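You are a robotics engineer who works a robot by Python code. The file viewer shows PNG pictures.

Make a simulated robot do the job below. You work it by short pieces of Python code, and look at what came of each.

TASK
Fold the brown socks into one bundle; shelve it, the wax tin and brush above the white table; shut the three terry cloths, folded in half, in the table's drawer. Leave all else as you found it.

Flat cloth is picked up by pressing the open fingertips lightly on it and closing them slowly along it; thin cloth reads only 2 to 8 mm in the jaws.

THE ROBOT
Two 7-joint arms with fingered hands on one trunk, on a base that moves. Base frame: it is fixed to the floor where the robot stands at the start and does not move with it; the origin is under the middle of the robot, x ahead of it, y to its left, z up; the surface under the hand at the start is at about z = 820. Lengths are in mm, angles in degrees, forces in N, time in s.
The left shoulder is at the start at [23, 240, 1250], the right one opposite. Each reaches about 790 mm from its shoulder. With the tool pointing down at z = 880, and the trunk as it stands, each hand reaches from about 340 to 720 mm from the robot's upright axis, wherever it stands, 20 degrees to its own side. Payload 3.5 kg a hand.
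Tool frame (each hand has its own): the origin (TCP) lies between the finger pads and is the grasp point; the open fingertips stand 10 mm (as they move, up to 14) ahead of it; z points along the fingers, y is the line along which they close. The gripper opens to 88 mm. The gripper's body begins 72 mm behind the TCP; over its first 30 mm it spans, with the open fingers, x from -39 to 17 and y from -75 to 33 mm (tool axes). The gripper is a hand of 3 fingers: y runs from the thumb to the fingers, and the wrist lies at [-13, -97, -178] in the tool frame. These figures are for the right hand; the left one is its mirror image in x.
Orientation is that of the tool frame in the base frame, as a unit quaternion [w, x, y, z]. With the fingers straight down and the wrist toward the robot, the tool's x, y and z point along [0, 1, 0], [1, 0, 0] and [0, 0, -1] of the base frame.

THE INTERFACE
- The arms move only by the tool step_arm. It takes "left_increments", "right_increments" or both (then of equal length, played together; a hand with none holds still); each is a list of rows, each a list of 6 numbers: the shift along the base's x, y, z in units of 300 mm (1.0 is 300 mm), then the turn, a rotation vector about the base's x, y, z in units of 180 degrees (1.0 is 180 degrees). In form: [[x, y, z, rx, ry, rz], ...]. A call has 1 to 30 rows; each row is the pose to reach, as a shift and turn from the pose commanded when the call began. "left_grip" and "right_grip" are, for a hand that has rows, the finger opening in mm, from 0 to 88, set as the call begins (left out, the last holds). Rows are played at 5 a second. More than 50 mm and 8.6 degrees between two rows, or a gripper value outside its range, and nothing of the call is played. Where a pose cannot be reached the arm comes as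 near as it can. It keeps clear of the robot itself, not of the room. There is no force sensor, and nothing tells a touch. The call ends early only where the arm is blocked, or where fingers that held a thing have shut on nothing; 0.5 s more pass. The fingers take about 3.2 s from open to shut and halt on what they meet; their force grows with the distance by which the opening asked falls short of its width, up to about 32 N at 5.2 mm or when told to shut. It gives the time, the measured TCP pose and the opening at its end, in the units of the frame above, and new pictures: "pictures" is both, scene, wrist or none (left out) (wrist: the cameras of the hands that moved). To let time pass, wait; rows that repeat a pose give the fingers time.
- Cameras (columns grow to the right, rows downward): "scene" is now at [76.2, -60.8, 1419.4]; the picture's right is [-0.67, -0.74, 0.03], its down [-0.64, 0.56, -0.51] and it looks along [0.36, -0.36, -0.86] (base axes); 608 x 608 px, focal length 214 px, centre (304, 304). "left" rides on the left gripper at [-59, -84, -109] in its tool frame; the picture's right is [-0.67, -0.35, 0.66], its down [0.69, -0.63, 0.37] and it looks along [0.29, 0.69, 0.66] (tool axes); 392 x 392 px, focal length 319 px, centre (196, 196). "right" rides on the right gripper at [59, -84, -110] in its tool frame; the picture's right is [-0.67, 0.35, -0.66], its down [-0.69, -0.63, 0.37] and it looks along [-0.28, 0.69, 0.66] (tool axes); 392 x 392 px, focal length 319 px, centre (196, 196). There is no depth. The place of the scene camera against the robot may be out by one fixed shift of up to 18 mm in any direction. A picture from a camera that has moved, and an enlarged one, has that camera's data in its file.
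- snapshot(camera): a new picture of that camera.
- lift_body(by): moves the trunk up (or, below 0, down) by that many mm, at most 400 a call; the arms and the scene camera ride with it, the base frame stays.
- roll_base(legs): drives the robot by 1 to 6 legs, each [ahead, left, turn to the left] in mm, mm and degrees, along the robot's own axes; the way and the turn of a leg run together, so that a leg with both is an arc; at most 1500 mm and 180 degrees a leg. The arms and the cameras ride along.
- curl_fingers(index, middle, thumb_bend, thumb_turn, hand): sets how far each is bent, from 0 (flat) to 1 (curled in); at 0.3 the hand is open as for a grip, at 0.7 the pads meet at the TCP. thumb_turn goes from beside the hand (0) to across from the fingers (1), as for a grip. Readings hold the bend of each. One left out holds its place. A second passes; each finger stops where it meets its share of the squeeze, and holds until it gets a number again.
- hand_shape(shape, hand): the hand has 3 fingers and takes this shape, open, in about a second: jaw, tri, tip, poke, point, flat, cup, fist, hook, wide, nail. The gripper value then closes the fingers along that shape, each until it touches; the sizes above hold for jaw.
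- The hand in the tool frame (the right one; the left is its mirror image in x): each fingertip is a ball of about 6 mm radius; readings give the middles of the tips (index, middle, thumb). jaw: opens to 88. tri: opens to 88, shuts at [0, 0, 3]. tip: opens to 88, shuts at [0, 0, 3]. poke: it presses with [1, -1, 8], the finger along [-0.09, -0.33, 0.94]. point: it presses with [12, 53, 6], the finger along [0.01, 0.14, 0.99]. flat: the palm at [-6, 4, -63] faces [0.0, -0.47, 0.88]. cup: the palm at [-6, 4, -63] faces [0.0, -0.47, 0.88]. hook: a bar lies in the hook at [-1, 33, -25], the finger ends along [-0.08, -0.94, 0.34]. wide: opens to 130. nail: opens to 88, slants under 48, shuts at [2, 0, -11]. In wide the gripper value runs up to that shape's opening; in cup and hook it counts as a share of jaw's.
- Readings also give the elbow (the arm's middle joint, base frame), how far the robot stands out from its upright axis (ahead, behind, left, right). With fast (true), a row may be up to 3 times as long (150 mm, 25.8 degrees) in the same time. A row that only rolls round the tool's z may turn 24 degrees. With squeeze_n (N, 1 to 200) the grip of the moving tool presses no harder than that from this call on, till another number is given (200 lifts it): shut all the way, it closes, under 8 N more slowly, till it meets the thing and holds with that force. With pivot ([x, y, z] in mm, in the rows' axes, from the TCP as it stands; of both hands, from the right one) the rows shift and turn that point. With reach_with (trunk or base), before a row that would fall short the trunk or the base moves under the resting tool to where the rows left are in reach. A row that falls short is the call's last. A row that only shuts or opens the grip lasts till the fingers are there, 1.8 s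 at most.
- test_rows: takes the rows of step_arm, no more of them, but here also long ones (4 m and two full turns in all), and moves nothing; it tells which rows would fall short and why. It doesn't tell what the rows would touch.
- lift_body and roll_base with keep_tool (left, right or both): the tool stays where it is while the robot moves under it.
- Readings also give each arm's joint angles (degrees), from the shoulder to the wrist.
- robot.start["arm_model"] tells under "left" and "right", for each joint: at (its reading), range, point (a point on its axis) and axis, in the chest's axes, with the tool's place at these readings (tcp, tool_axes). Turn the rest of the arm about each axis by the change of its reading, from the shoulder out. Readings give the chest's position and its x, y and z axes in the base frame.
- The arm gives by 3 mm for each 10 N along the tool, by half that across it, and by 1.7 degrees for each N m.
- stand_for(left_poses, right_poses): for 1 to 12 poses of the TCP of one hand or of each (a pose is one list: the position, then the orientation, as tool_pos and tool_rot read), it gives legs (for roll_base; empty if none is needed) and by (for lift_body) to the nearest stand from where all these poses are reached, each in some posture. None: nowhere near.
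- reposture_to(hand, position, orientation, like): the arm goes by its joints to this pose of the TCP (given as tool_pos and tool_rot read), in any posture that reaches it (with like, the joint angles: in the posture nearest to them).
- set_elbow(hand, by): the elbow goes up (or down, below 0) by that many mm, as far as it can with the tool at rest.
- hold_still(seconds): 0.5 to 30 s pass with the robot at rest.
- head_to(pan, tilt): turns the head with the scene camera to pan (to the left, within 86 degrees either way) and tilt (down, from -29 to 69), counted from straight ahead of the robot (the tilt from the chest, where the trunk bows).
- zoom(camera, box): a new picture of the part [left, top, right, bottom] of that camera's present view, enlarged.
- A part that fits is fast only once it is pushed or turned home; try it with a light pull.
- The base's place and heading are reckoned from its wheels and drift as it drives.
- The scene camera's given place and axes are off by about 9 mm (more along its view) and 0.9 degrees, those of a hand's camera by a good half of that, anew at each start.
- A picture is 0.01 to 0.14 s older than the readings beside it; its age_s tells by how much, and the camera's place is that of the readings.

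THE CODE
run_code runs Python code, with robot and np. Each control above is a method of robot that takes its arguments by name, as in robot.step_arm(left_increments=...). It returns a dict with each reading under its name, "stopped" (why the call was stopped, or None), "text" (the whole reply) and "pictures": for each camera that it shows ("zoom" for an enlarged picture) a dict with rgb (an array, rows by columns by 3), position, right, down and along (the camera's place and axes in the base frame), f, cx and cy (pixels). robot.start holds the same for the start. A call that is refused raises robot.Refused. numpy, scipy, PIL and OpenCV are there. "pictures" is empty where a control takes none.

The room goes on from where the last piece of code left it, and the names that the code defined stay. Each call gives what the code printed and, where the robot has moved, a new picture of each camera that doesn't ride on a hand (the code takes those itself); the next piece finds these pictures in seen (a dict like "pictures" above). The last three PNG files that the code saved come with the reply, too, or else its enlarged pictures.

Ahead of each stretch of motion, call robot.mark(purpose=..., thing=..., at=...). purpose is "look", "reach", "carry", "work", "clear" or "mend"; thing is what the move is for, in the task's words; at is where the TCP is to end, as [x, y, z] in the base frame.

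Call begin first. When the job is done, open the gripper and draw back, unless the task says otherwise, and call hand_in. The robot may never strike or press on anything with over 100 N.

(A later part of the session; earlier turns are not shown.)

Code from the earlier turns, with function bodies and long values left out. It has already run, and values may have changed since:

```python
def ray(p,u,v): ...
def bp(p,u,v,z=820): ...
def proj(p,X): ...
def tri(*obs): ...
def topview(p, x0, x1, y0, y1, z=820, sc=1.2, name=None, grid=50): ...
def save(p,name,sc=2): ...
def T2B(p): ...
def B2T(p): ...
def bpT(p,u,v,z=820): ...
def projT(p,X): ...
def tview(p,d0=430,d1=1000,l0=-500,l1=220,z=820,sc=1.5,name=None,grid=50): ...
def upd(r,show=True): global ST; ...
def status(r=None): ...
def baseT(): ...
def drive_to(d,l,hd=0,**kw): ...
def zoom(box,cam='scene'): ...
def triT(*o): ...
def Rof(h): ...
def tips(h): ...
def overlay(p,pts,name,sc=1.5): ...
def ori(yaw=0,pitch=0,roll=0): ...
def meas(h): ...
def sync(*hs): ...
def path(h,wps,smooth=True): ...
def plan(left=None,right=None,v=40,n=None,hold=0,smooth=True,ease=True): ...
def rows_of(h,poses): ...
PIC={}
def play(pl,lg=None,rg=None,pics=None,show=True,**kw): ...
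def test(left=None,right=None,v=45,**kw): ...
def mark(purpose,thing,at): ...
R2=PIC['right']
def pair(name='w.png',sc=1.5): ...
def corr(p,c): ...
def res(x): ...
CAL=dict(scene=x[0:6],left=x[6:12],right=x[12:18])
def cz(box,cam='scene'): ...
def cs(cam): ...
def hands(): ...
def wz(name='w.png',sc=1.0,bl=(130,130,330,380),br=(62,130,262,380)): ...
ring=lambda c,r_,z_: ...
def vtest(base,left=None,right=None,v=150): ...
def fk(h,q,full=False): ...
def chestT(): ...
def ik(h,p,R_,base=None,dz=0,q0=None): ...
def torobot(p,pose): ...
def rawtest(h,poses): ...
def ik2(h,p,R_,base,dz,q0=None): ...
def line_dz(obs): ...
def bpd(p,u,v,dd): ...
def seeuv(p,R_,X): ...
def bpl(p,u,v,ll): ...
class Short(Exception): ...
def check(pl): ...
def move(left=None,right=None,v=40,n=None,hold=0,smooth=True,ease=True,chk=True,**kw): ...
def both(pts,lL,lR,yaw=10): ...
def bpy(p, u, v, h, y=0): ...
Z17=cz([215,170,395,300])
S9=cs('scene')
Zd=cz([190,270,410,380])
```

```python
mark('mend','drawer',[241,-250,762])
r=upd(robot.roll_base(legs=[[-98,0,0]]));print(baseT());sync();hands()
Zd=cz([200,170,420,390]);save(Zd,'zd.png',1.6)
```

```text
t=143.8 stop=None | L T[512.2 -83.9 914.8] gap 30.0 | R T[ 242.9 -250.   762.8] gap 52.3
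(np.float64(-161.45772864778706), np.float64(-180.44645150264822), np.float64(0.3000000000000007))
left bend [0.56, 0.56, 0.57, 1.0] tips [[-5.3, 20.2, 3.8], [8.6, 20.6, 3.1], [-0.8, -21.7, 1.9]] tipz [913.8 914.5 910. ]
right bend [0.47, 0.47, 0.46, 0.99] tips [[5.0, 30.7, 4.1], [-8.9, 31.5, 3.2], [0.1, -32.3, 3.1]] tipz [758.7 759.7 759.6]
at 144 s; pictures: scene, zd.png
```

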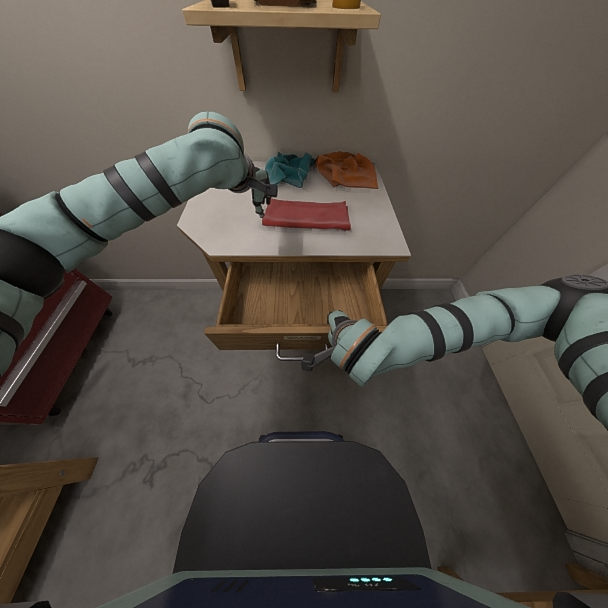

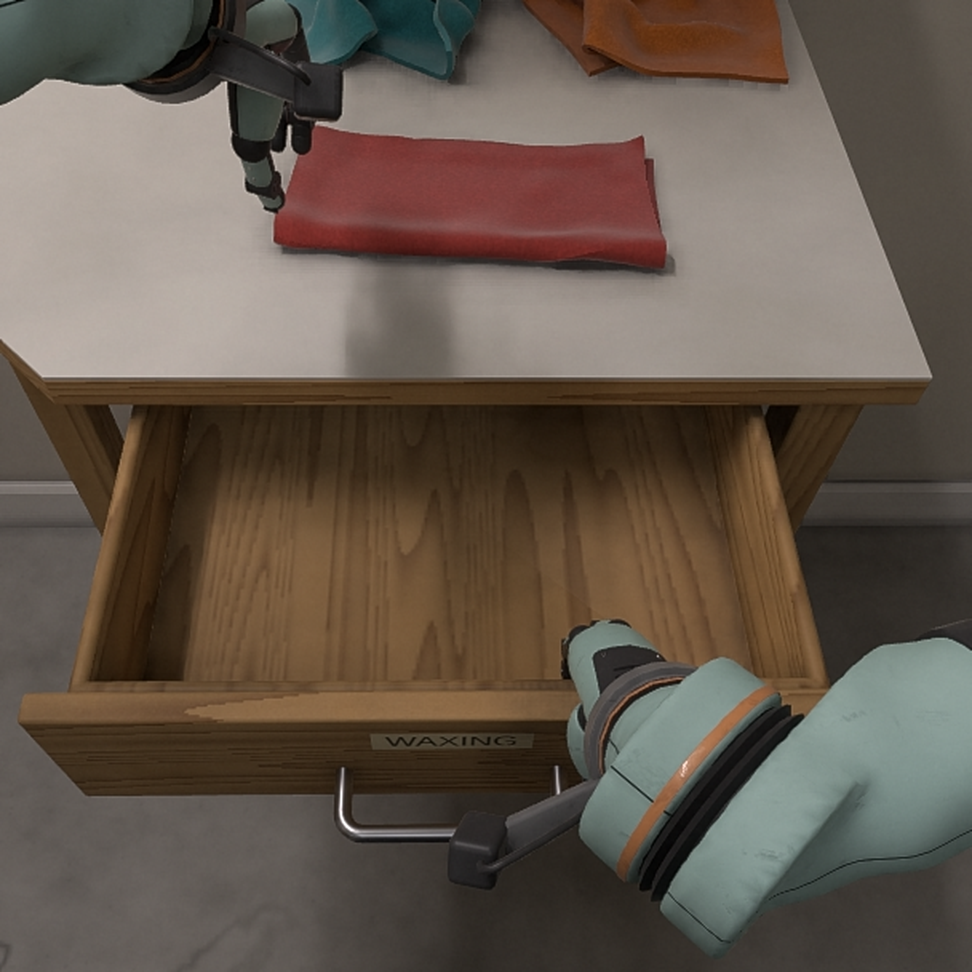

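```python
S10=cs('scene');Zr=cz([420,480,608,608]);save(Zr,'zr.png',1.4)
for uv in [(445,568),(470,596),(560,602),(575,562)]: print(uv,[bpT(S10,*uv,zz).round() for zz in (0,450,750)])
print('front',bpT(Zd,20/1.6,725/1.6,789),'table',bpT(Zd,48/1.6,378/1.6,821.5),bpT(Zd,931/1.6,378/1.6,821.5))
for zz in (690,700): print('floor',zz,[bpT(Zd,u/1.6,v/1.6,zz).round() for u,v in [(147,678),(192,408),(706,408),(745,610)]])
for zz in (768,778): print('rim',zz,[bpT(Zd,u/1.6,v/1.6,zz).round() for u,v in [(89,680),(148,408),(747,408),(808,675)]])
print('fold',[bpT(Zd,u/1.6,v/1.6,828).round() for u,v in [(274,243),(470,257),(665,267)]],'far',[bpT(Zd,u/1.6,v/1.6,831).round() for u,v in [(316,126),(480,141),(643,138)]])
```

```text
(445, 568) [array([-381., -734.,   -0.]), array([-227., -532.,  450.]), array([-124., -397.,  750.])]
(470, 596) [array([-449., -802.,    0.]), array([-270., -575.,  450.]), array([-150., -424.,  750.])]
(560, 602) [array([ -462., -1126.,     0.]), array([-278., -781.,  450.]), array([-156., -550.,  750.])]
(575, 562) [array([ -364., -1247.,     0.]), array([-216., -857.,  450.]), array([-117., -598.,  750.])]
front [236.37  38.23 789.  ] table [444.96  61.49 821.5 ] [ 450.89 -464.85  821.5 ]
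floor 690 [array([313.,  15., 690.]), array([545.,  22., 690.]), array([ 549., -373.,  690.]), array([ 367., -375.,  690.])]
floor 700 [array([308.,  11., 700.]), array([535.,  18., 700.]), array([ 540., -370.,  700.]), array([ 361., -371.,  700.])]
rim 768 [array([272.,  18., 768.]), array([472.,  22., 768.]), array([ 476., -373.,  768.]), array([ 279., -375.,  768.])]
rim 778 [array([267.,  14., 778.]), array([462.,  17., 778.]), array([ 466., -369.,  778.]), array([ 273., -371.,  778.])]
fold [array([561., -61., 828.]), array([ 549., -189.,  828.]), array([ 541., -314.,  828.])] far [array([687., -78., 831.]), array([ 671., -196.,  831.]), array([ 676., -313.,  831.])]
at 144 s; pictures: zr.png
```

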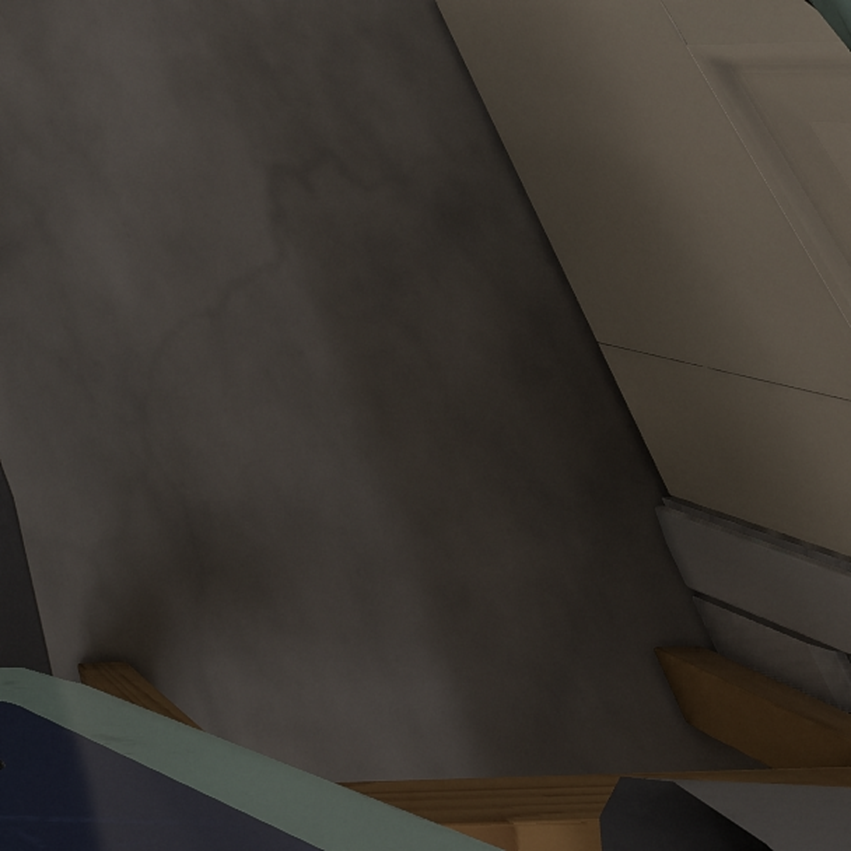

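```python
mark('reach','red terry cloth',[563,-188,832])
OLf=ori(-10,8);ORf=ori(3,8)
r=move(left=[[545,-95,900],([568,-102,870],OLf)],right=[[250,-250,800],[300,-255,850],[450,-270,885],([553,-275,870],ORf)],v=36,lg=50,rg=50)
L10=cs('left');R10=cs('right')
for h,p in (('left',L10),('right',R10)):
    T_=tips(h).copy();T_[:,2]=828;overlay(p,T_,'w_%s.png'%h,1.5)
```

```text
t=147.4 stop=None | L T[ 568.3 -101.4  869.5] gap 48.1 | R T[ 552.2 -275.   869.8] gap 49.1
   left err [ 0.3  0.6 -0.5] rot 0.3 elbow [ 223.  112. 1024.] q [84, 32, -56, 63, 63, -68, 60]
   right err [-0.8  0.  -0.2] rot 0.1 elbow [ 223. -496. 1043.] q [86, 38, -65, 72, 64, -72, 77]
at 147 s; pictures: scene, w_left.png, w_right.png
```

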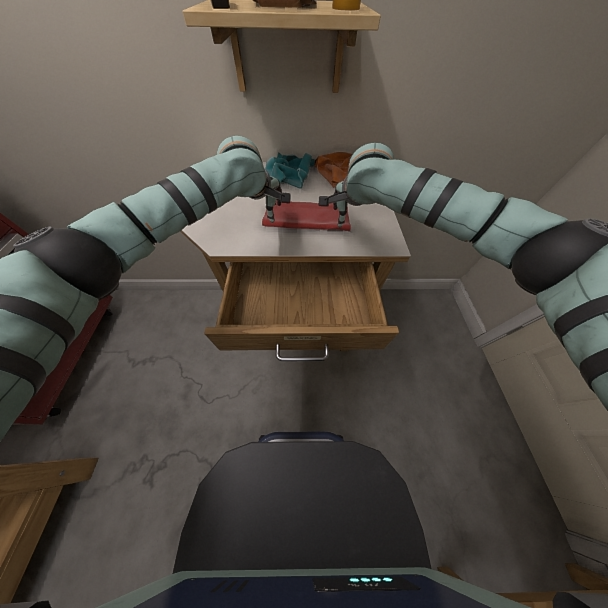

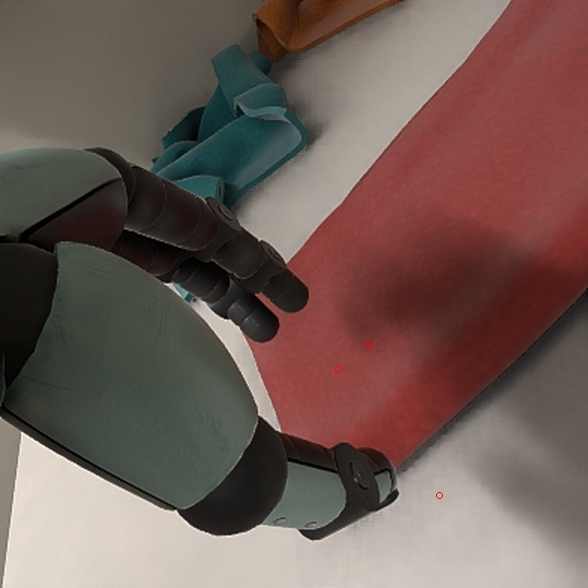

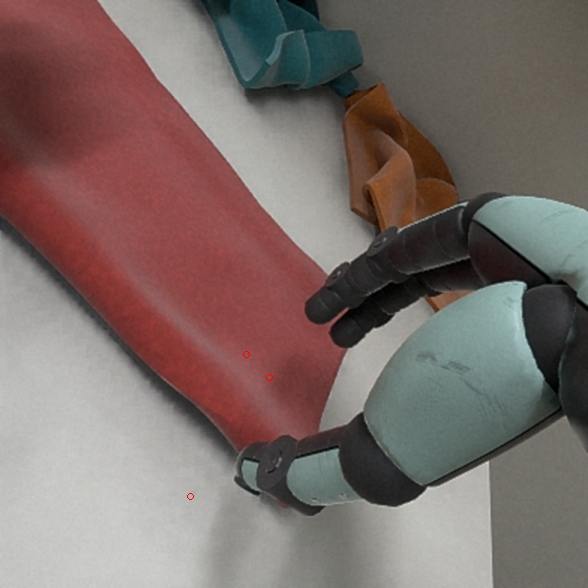

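```python
r=move(left=[[578,-102,850],[578,-102,832]],right=[[565,-275,850],[565,-275,832]],v=12)
r=move(left=[[578,-102,832]],right=[[565,-275,832]],n=1,lg=0,rg=0,squeeze_n=18)
hands();PIC['left']=cs('left');PIC['right']=cs('right');pair();save(cz([245,170,370,260]),'z.png',1.5)
```

```text
t=148.7 stop=None | L T[ 577.1 -101.8  834.3] gap 47.9 | R T[ 563.5 -274.7  834.4] gap 48.5
   left err [-0.9  0.2  2.3] rot 0.2 elbow [ 221.   96. 1010.] q [82, 28, -57, 55, 60, -61, 56]
   right err [-1.5  0.3  2.4] rot 0.1 elbow [ 223. -480. 1025.] q [84, 34, -66, 64, 60, -65, 74]
t=151.6 stop=None | L T[ 577.4 -103.9  834.2] gap 3.4 | R T[ 564.3 -274.1  834.9] gap 0.0
   left err [-0.6 -1.9  2.2] rot 0.4 elbow [ 222.   95. 1009.] q [82, 28, -57, 55, 59, -61, 56]
   right err [-0.7  0.9  2.9] rot 0.4 elbow [ 223. -480. 1025.] q [84, 34, -66, 64, 59, -65, 74]
left bend [0.7, 0.7, 0.66, 1.0] tips [[-4.5, 5.1, 2.9], [9.2, 6.0, 2.2], [-1.0, -11.0, 1.7]] tipz [832.1 832.8 830.9]
right bend [0.69, 0.7, 0.67, 1.0] tips [[4.8, 4.2, 3.2], [-9.5, 3.9, 3.9], [-1.2, -12.1, 3.0]] tipz [832.4 831.6 830.2]
at 152 s; pictures: scene, w.png, z.png
```

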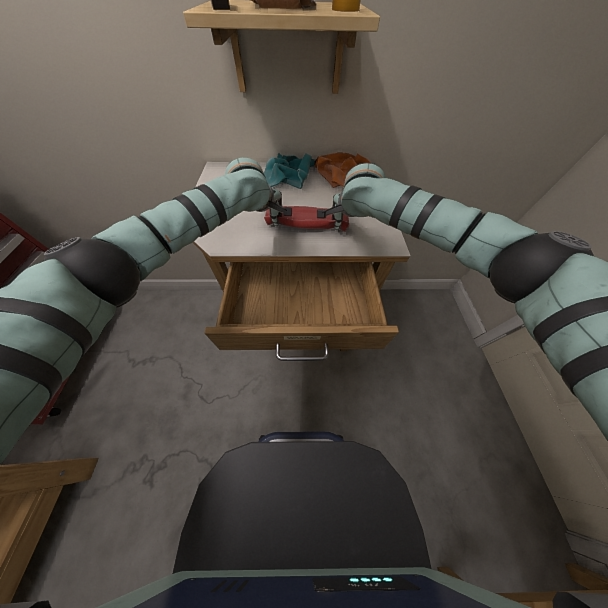

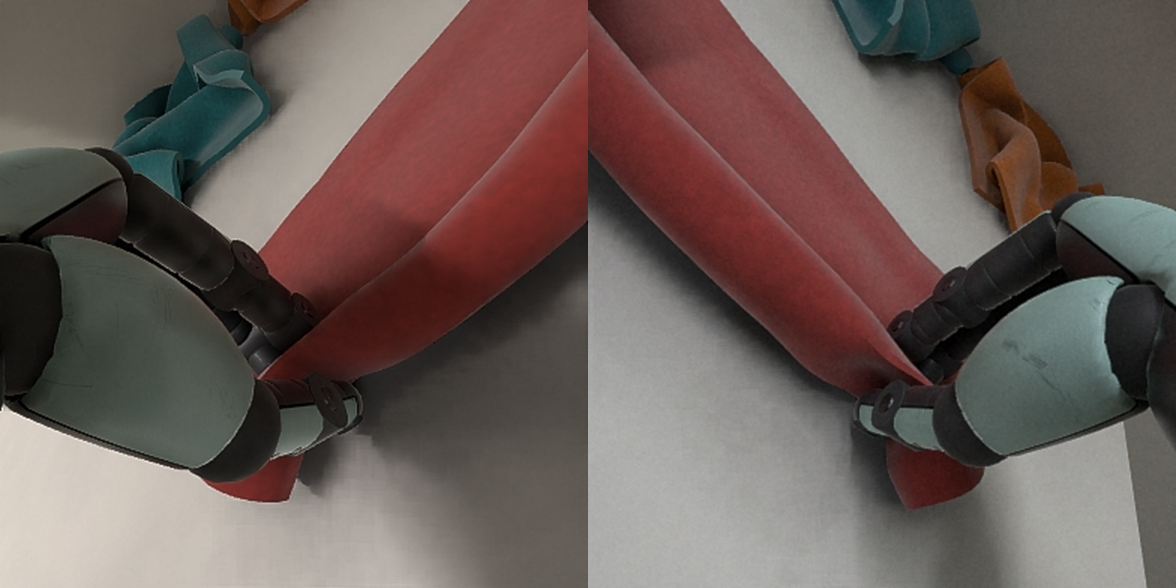

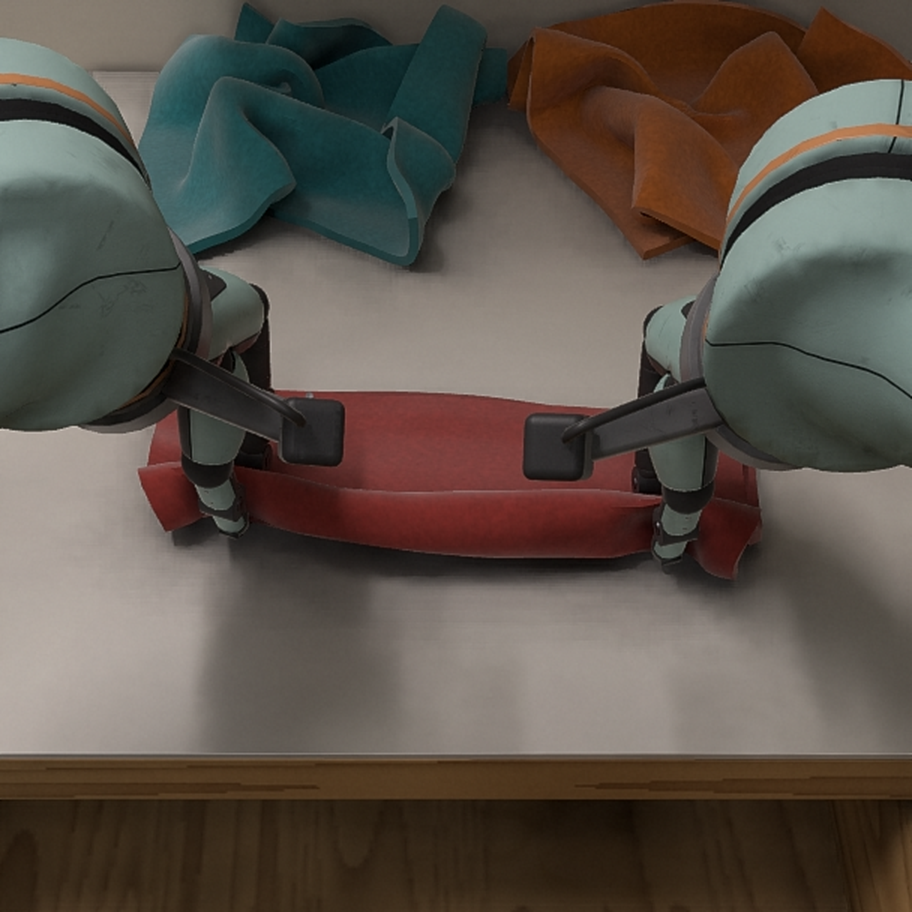

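```python
mark('carry','red terry cloth',[365,-180,830])
r=move(left=[[565,-101,865],[500,-97,915],([410,-94,905],ori(-7,16)),[368,-94,865],([365,-94,825],ori(-7,18))],right=[[555,-274,865],[497,-270,915],([410,-267,905],ori(7,16)),[368,-267,865],([365,-267,825],ori(7,18))],v=27)
hands();PIC['left']=cs('left');PIC['right']=cs('right');pair();Z18=cz([205,210,405,360]);save(Z18,'z.png',1.5)
```

```text
t=155.3 stop=None | L T[364.4 -94.1 825.1] gap 2.5 | R T[ 364.5 -266.7  824.8] gap 0.0
   left err [-0.6 -0.1  0.1] rot 0.3 elbow [152. 217. 956.] q [62, 48, -62, 123, 40, -97, 107]
   right err [-0.5  0.3 -0.2] rot 0.3 elbow [ 173. -579.  996.] q [70, 51, -72, 123, 42, -95, 116]
left bend [0.68, 0.7, 0.66, 1.0] tips [[-4.5, 5.1, 2.9], [10.6, 6.8, 1.9], [-1.0, -11.0, 1.7]] tipz [823.9 825.4 820.1]
right bend [0.69, 0.7, 0.67, 1.0] tips [[5.8, 4.3, 4.2], [-11.5, 4.1, 4.3], [-0.1, -10.6, 2.9]] tipz [822.1 822.  818.8]
at 156 s; pictures: scene, w.png, z.png
```

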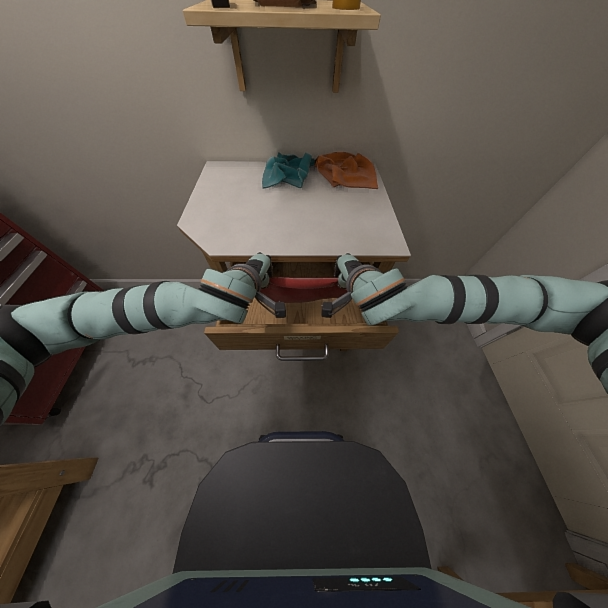

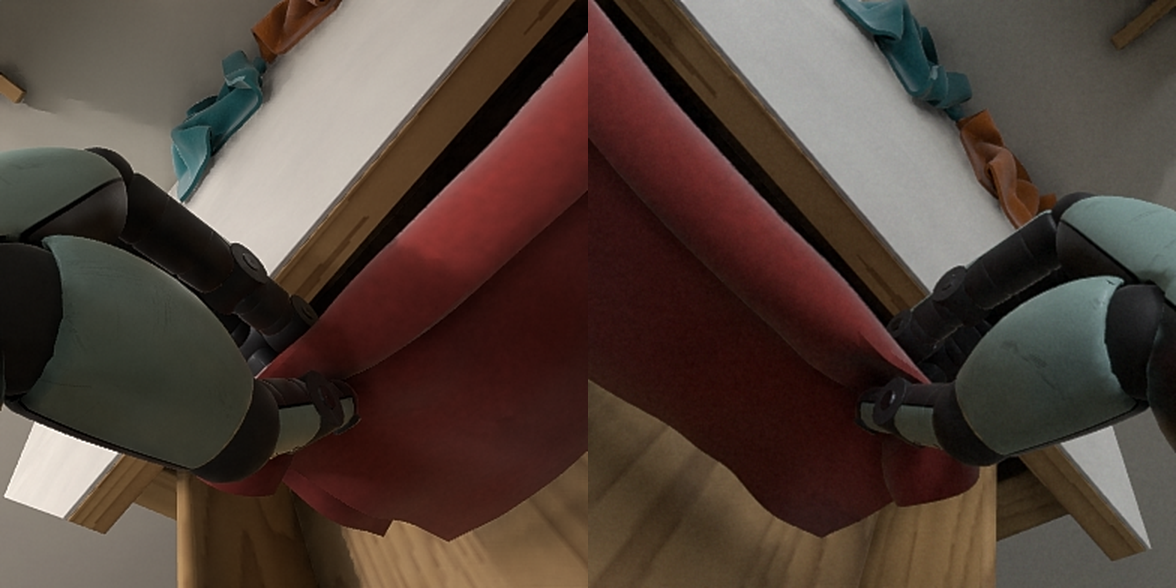

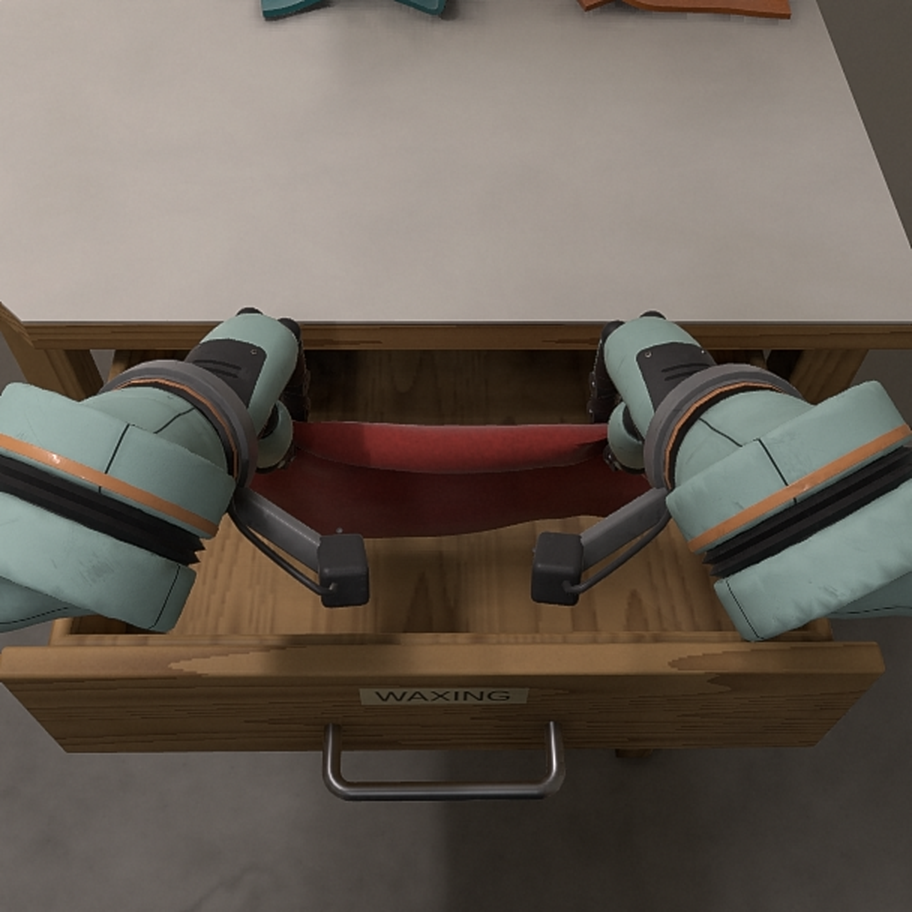

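```python
print('bottom edge',line_dz([(Z18,420/1.5,537/1.5),(PIC['left'],560/1.5,472/1.5)]),line_dz([(Z18,560/1.5,518/1.5),(PIC['right'],(660-588)/1.5,415/1.5)]))
mark('carry','red terry cloth',[324,-180,714])
r=move(**both([(400,815,18),(410,795,18),(392,768,15),(358,738,8),(324,715,0)],-94,-267,7),v=17)
hands();PIC['left']=cs('left');PIC['right']=cs('right');pair();Z18=cz([205,230,405,380]);save(Z18,'z.png',1.5)
```

```text
bottom edge [279.96 852.45] [381.46 716.63]
t=158.6 stop=None | L T[322.7 -94.3 719.1] gap 1.9 | R T[ 323.8 -266.9  720. ] gap 0.0
   left err [-1.3 -0.3  4.1] rot 0.5 elbow [146. 204. 931.] q [58, 44, -68, 113, 47, -91, 104]
   right err [-0.2  0.1  5. ] rot 0.5 elbow [ 167. -564.  963.] q [66, 46, -77, 114, 49, -88, 111]
left bend [0.7, 0.71, 0.66, 1.0] tips [[-5.0, 4.3, 3.9], [8.3, 5.1, 2.6], [-0.7, -11.4, 2.9]] tipz [715.2 716.6 716.1]
right bend [0.7, 0.71, 0.66, 1.0] tips [[5.3, 3.0, 3.8], [-7.8, 1.7, 3.0], [-0.4, -12.4, 3.9]] tipz [716.2 717.  716. ]
at 159 s; pictures: scene, w.png, z.png
```

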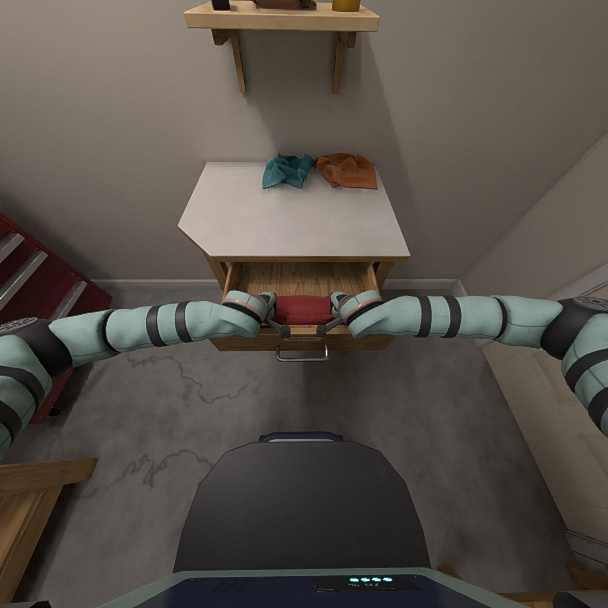

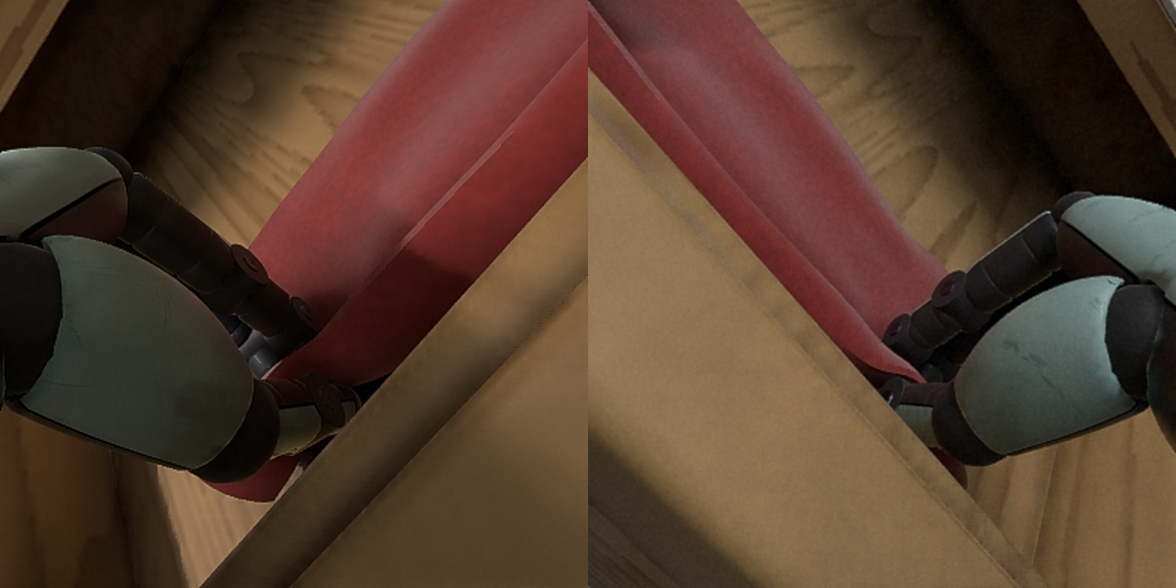

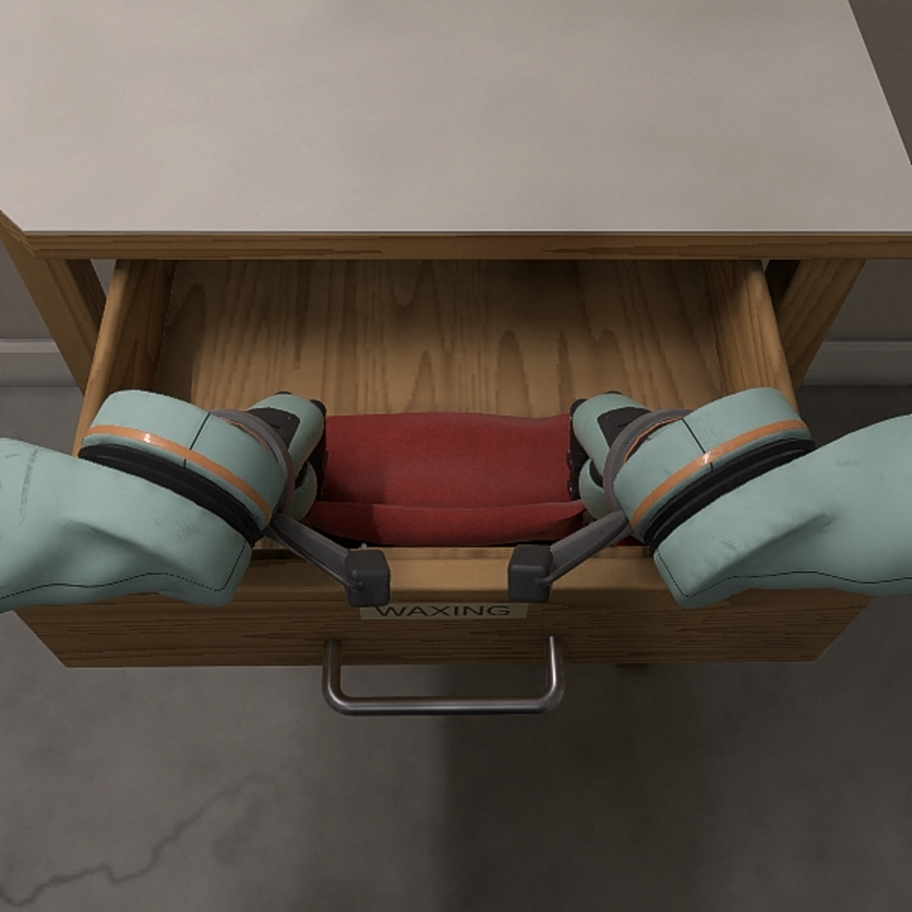

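```python
mark('mend','red terry cloth',[418,-180,828])
r=move(**both([(338,760,6),(375,815,18),(418,832,26)],-94,-267,7),v=24)
PIC['left']=cs('left');PIC['right']=cs('right');pair();Z18=cz([205,210,405,360]);save(Z18,'z.png',1.5)
```

```text
t=160.7 stop=None | L T[417.6 -94.1 831.8] gap 1.9 | R T[ 417.8 -266.5  832.6] gap 0.0
   left err [-0.4 -0.1 -0.2] rot 0.1 elbow [160. 211. 962.] q [64, 47, -64, 114, 29, -86, 105]
   right err [-0.2  0.5  0.6] rot 0.2 elbow [ 177. -574.  998.] q [72, 50, -73, 115, 30, -86, 114]
at 161 s; pictures: scene, w.png, z.png
```

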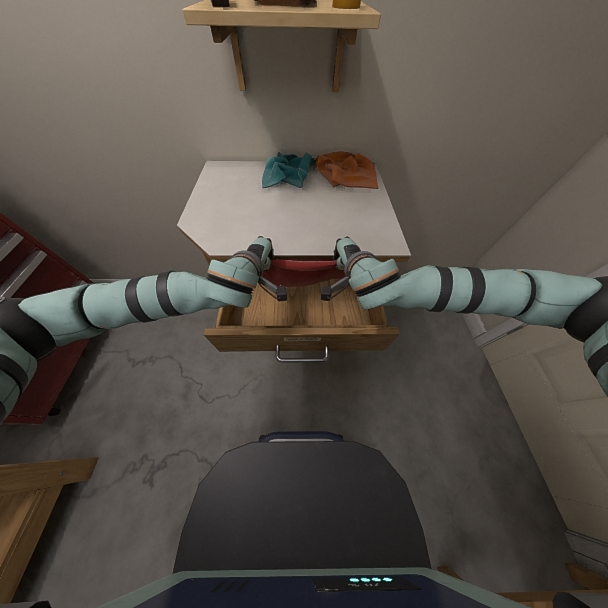

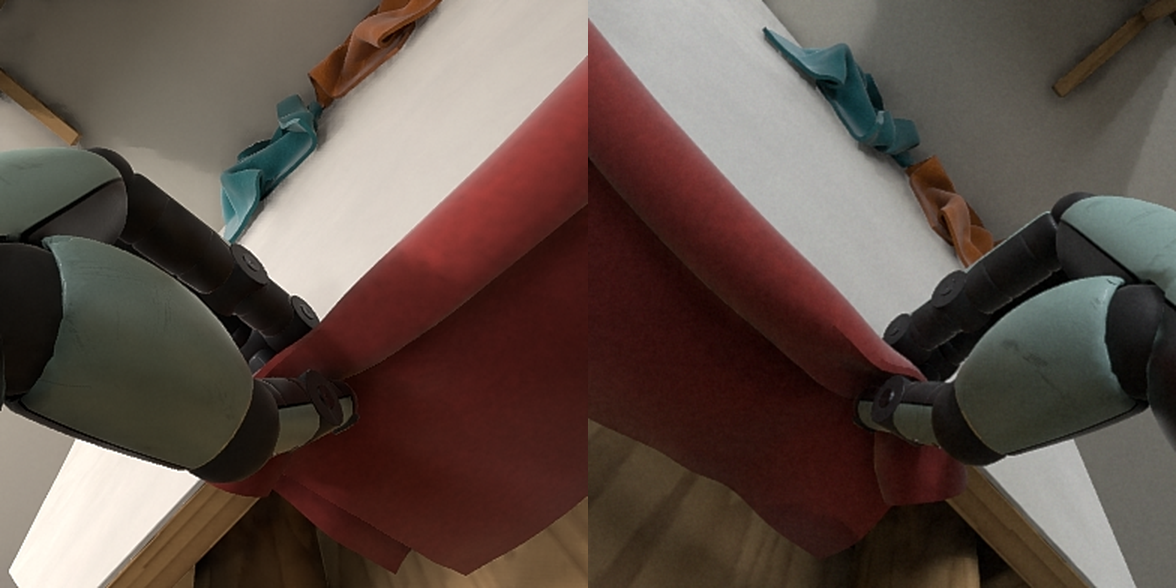

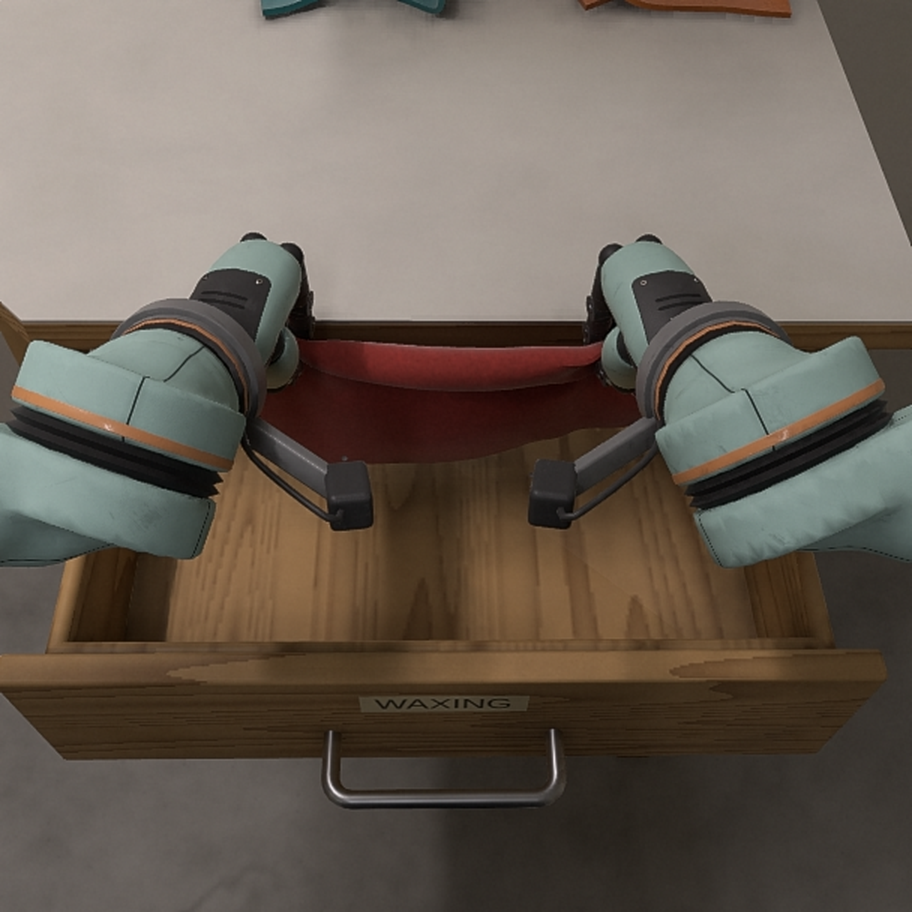

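```python
mark('carry','red terry cloth',[320,-180,724])
r=move(**both([(412,818,26),(390,798,23),(360,768,15),(336,742,7),(320,724,0)],-94,-267,7),v=15)
hands();PIC['left']=cs('left');PIC['right']=cs('right');pair();Z18=cz([205,230,405,380]);save(Z18,'z.png',1.5)
```

```text
t=164.7 stop=None | L T[319.9 -94.2 724.1] gap 0.6 | R T[ 319.5 -266.6  724.2] gap 0.0
   left err [-0.1 -0.2  0.1] rot 0.4 elbow [145. 207. 932.] q [58, 44, -68, 115, 48, -92, 105]
   right err [-0.5  0.4  0.2] rot 0.3 elbow [ 165. -567.  963.] q [66, 47, -76, 116, 49, -89, 112]
left bend [0.7, 0.71, 0.66, 1.0] tips [[-6.0, 2.2, 5.3], [9.6, 5.0, 1.3], [-0.6, -12.4, 3.1]] tipz [718.8 722.8 721. ]
right bend [0.7, 0.71, 0.67, 1.0] tips [[5.3, 3.0, 3.8], [-7.4, 2.2, 3.6], [0.4, -11.0, 3.3]] tipz [720.4 720.6 720.9]
at 165 s; pictures: scene, w.png, z.png
```

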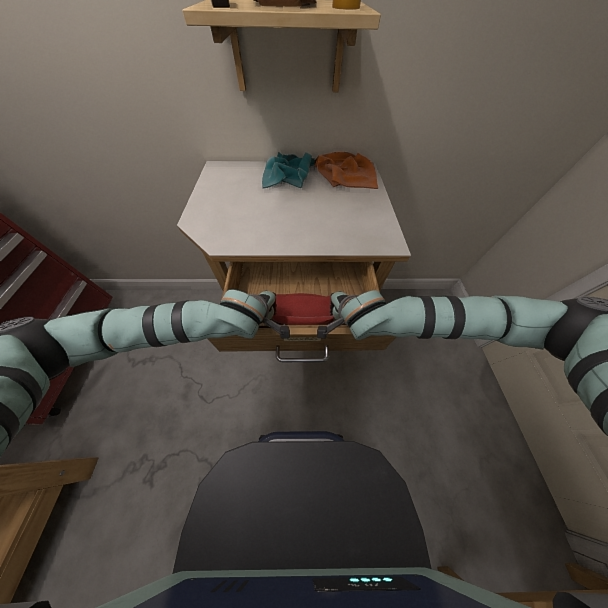

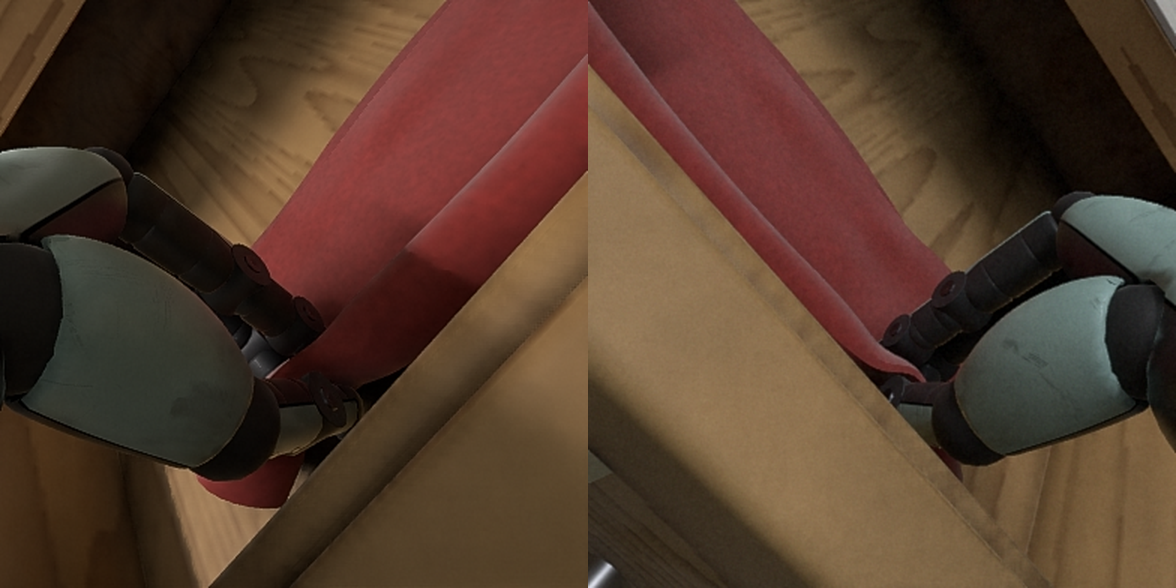

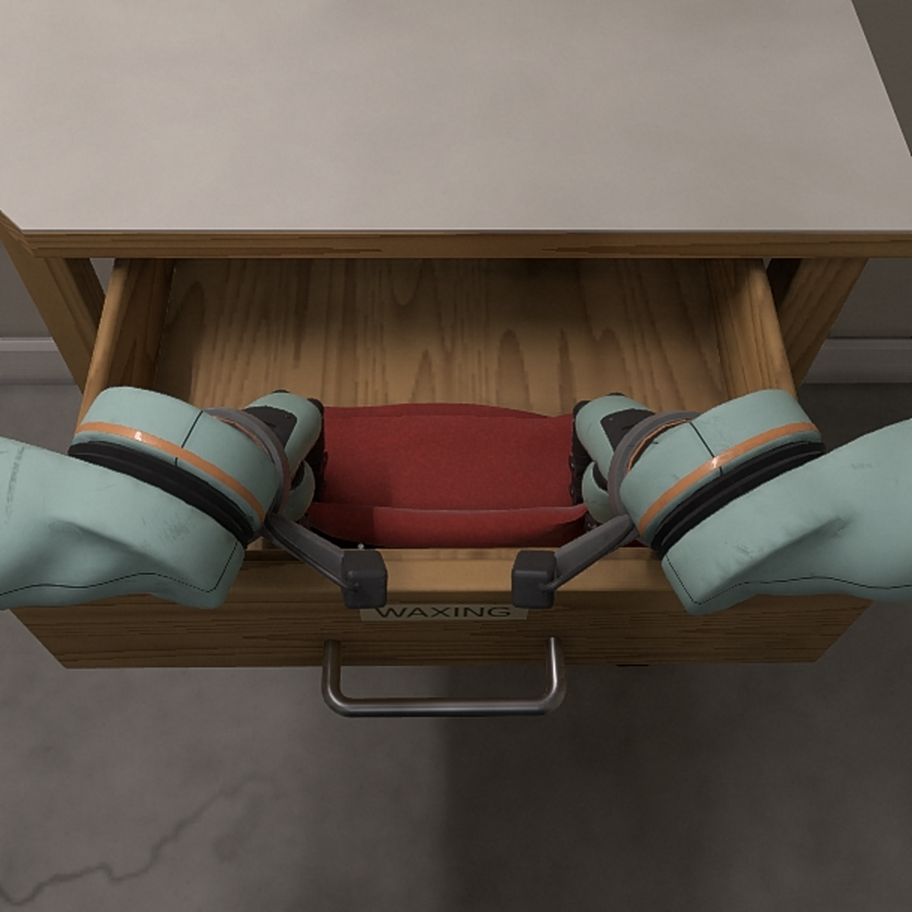

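```python
mark('clear','red terry cloth',[420,-180,900])
r=move(**both([(320,729)],-94,-267,7),n=4,ease=False,lg=50,rg=50,show=False)
r=move(left=[[322,-94,770],[345,-90,840],([440,-70,915],ori(-12,8))],right=[[322,-267,770],[345,-271,840],([440,-290,915],ori(12,8))],v=32)
Z19=cz([205,230,405,380]);save(Z19,'z.png',1.5);Z20=cz([250,135,390,205]);save(Z20,'zc.png',1.8)
```

```text
t=168.3 stop=None | L T[440.  -69.3 915.6] gap 51.7 | R T[ 439.9 -290.1  915.2] gap 48.5
   left err [-0.   0.7  0.6] rot 0.3 elbow [ 183.  215. 1032.] q [76, 52, -52, 106, 71, -89, 82]
   right err [-0.1 -0.1  0.2] rot 0.3 elbow [ 187. -582. 1069.] q [83, 56, -63, 107, 71, -82, 86]
at 168 s; pictures: scene, z.png, zc.png
```

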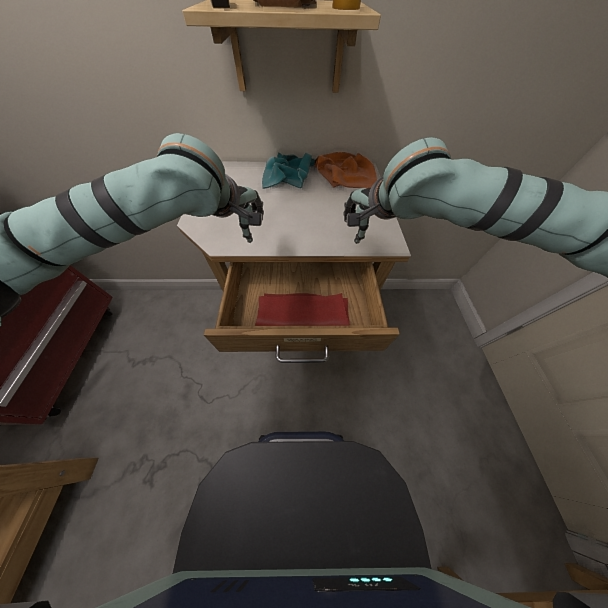

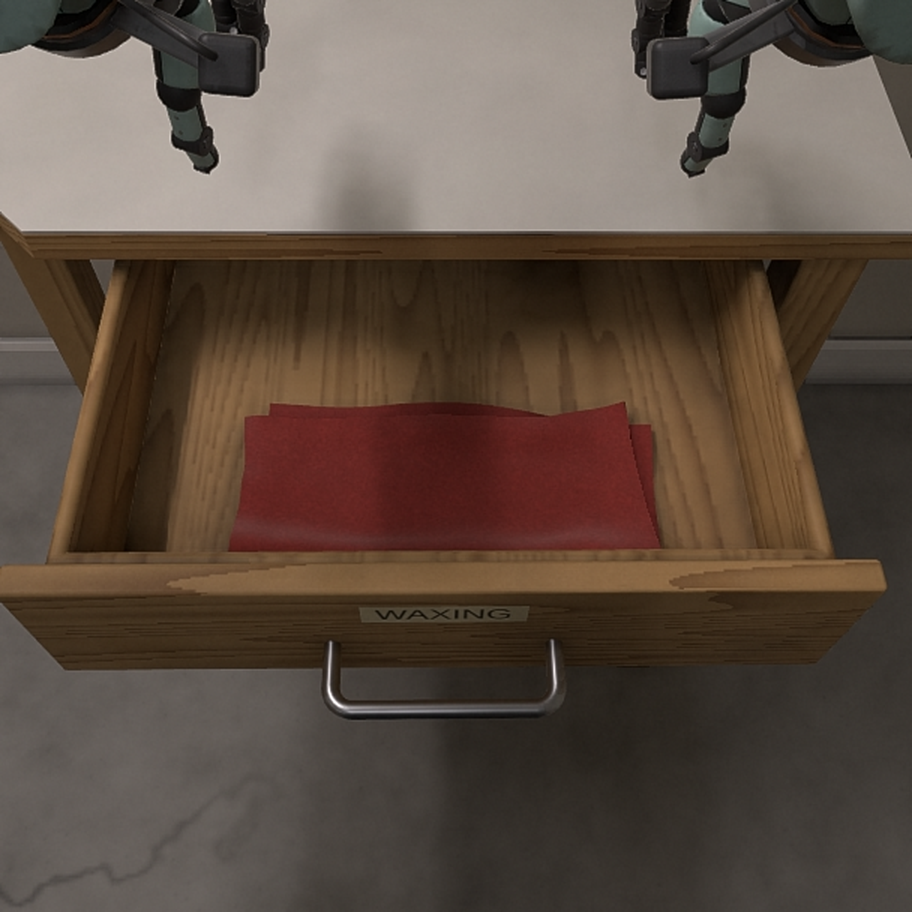

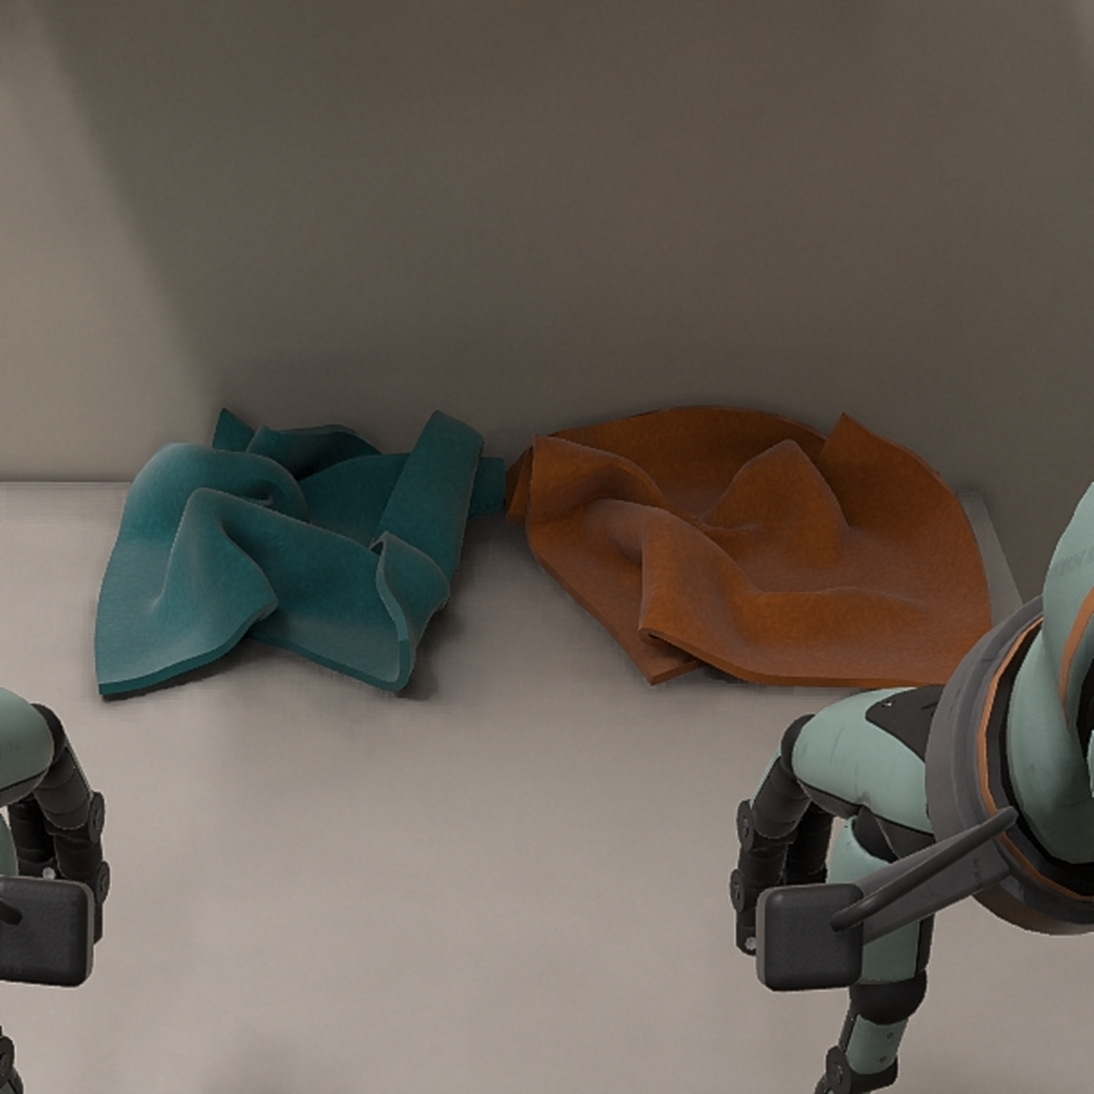

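```python
print('handle',bpT(Z19,445/1.5,708/1.5,724.5),'front',bpT(Z19,445/1.5,592/1.5,789))
print('teal corner',bpT(Z20,100/1.8,692/1.8,824),[bpT(Z20,u/1.8,v/1.8,zz).round() for u,v,zz in [(150,683,825),(210,662,828),(275,605,850)]])
print('teal corner2',triT((Z20,100/1.8,690/1.8),(corr(R2,CAL['right']),371/1.5,104/1.5)))
for base in [(-15,-200),(-15,-260),(25,-400)]:
    for pit in (8,12,16):
        print(base,pit,ik('left',[778,-62,835],ori(0,pit),base,q0=[70,30,-40,50,60,-70,50])[:2],ik('left',[778,-62,835],ori(-10,pit),base,q0=[70,30,-40,50,60,-70,50])[:2])
```

```text
handle [ 198.61 -181.06  724.5 ] front [ 236.19 -180.67  789.  ]
teal corner [758.36 -41.24 824.  ] [array([764., -63., 825.]), array([776., -88., 828.]), array([ 780., -118.,  850.])]
teal corner2 (array([763.9, -40.3, 819.9]), 1.7)
(-15, -200) 8 (0.0, [88, 18, -44, 23, 54, -53, 41]) (0.1, [88, 18, -39, 20, 62, -49, 20])
(-15, -200) 12 (0.0, [83, 21, -45, 34, 47, -53, 49]) (0.0, [83, 23, -42, 33, 57, -48, 29])
(-15, -200) 16 (0.0, [80, 23, -45, 41, 41, -52, 54]) (0.0, [79, 25, -43, 40, 51, -46, 35])
(-15, -260) 8 (0.0, [83, 25, -41, 31, 56, -54, 37]) (0.0, [84, 25, -37, 26, 65, -51, 16])
(-15, -260) 12 (0.0, [80, 28, -42, 39, 51, -53, 43]) (0.0, [79, 29, -38, 36, 62, -49, 22])
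(-15, -260) 16 (0.0, [77, 30, -42, 45, 45, -51, 48]) (0.0, [76, 31, -40, 43, 57, -45, 26])
(25, -400) 8 (0.0, [69, 44, -33, 51, 65, -59, 30]) (0.0, [69, 43, -28, 46, 74, -59, 10])
(25, -400) 12 (0.0, [66, 46, -34, 56, 61, -55, 33]) (0.0, [66, 45, -29, 51, 73, -54, 11])
(25, -400) 16 (0.0, [64, 47, -34, 60, 57, -50, 35]) (0.0, [63, 46, -29, 55, 71, -48, 12])
at 168 s; pictures: none, as the robot has not moved
```

```python
mark('reach','teal terry cloth',[772,-58,872])
r=drive_to(-16,-205);sync()
r=move(left=[[690,-70,900],([770,-58,872],ori(0,11))],v=36,lg=34)
L11=cs('left');Z21=cz([200,150,400,260]);save(Z21,'z.png',1.6)
T_=tips('left').copy();T_[:,2]=826;overlay(L11,T_,'wl.png',2)
S11=cs('scene')
```

```text
t=170.3 stop=None | L T[586.1 -96.5 915.5] gap 51.7 | R T[ 585.1 -316.9  915.4] gap 48.5
base T [ -20.1 -205.    -0.1]
t=172.2 stop=None | L T[771.1 -57.9 871.8] gap 33.4 | R T[ 585.4 -317.4  915. ] gap 48.5
   left err [ 1.1  0.1 -0.2] rot 0.3 elbow [ 374.   70. 1032.] q [86, 29, -52, 44, 58, -60, 54]
at 172 s; pictures: scene, z.png, wl.png
```

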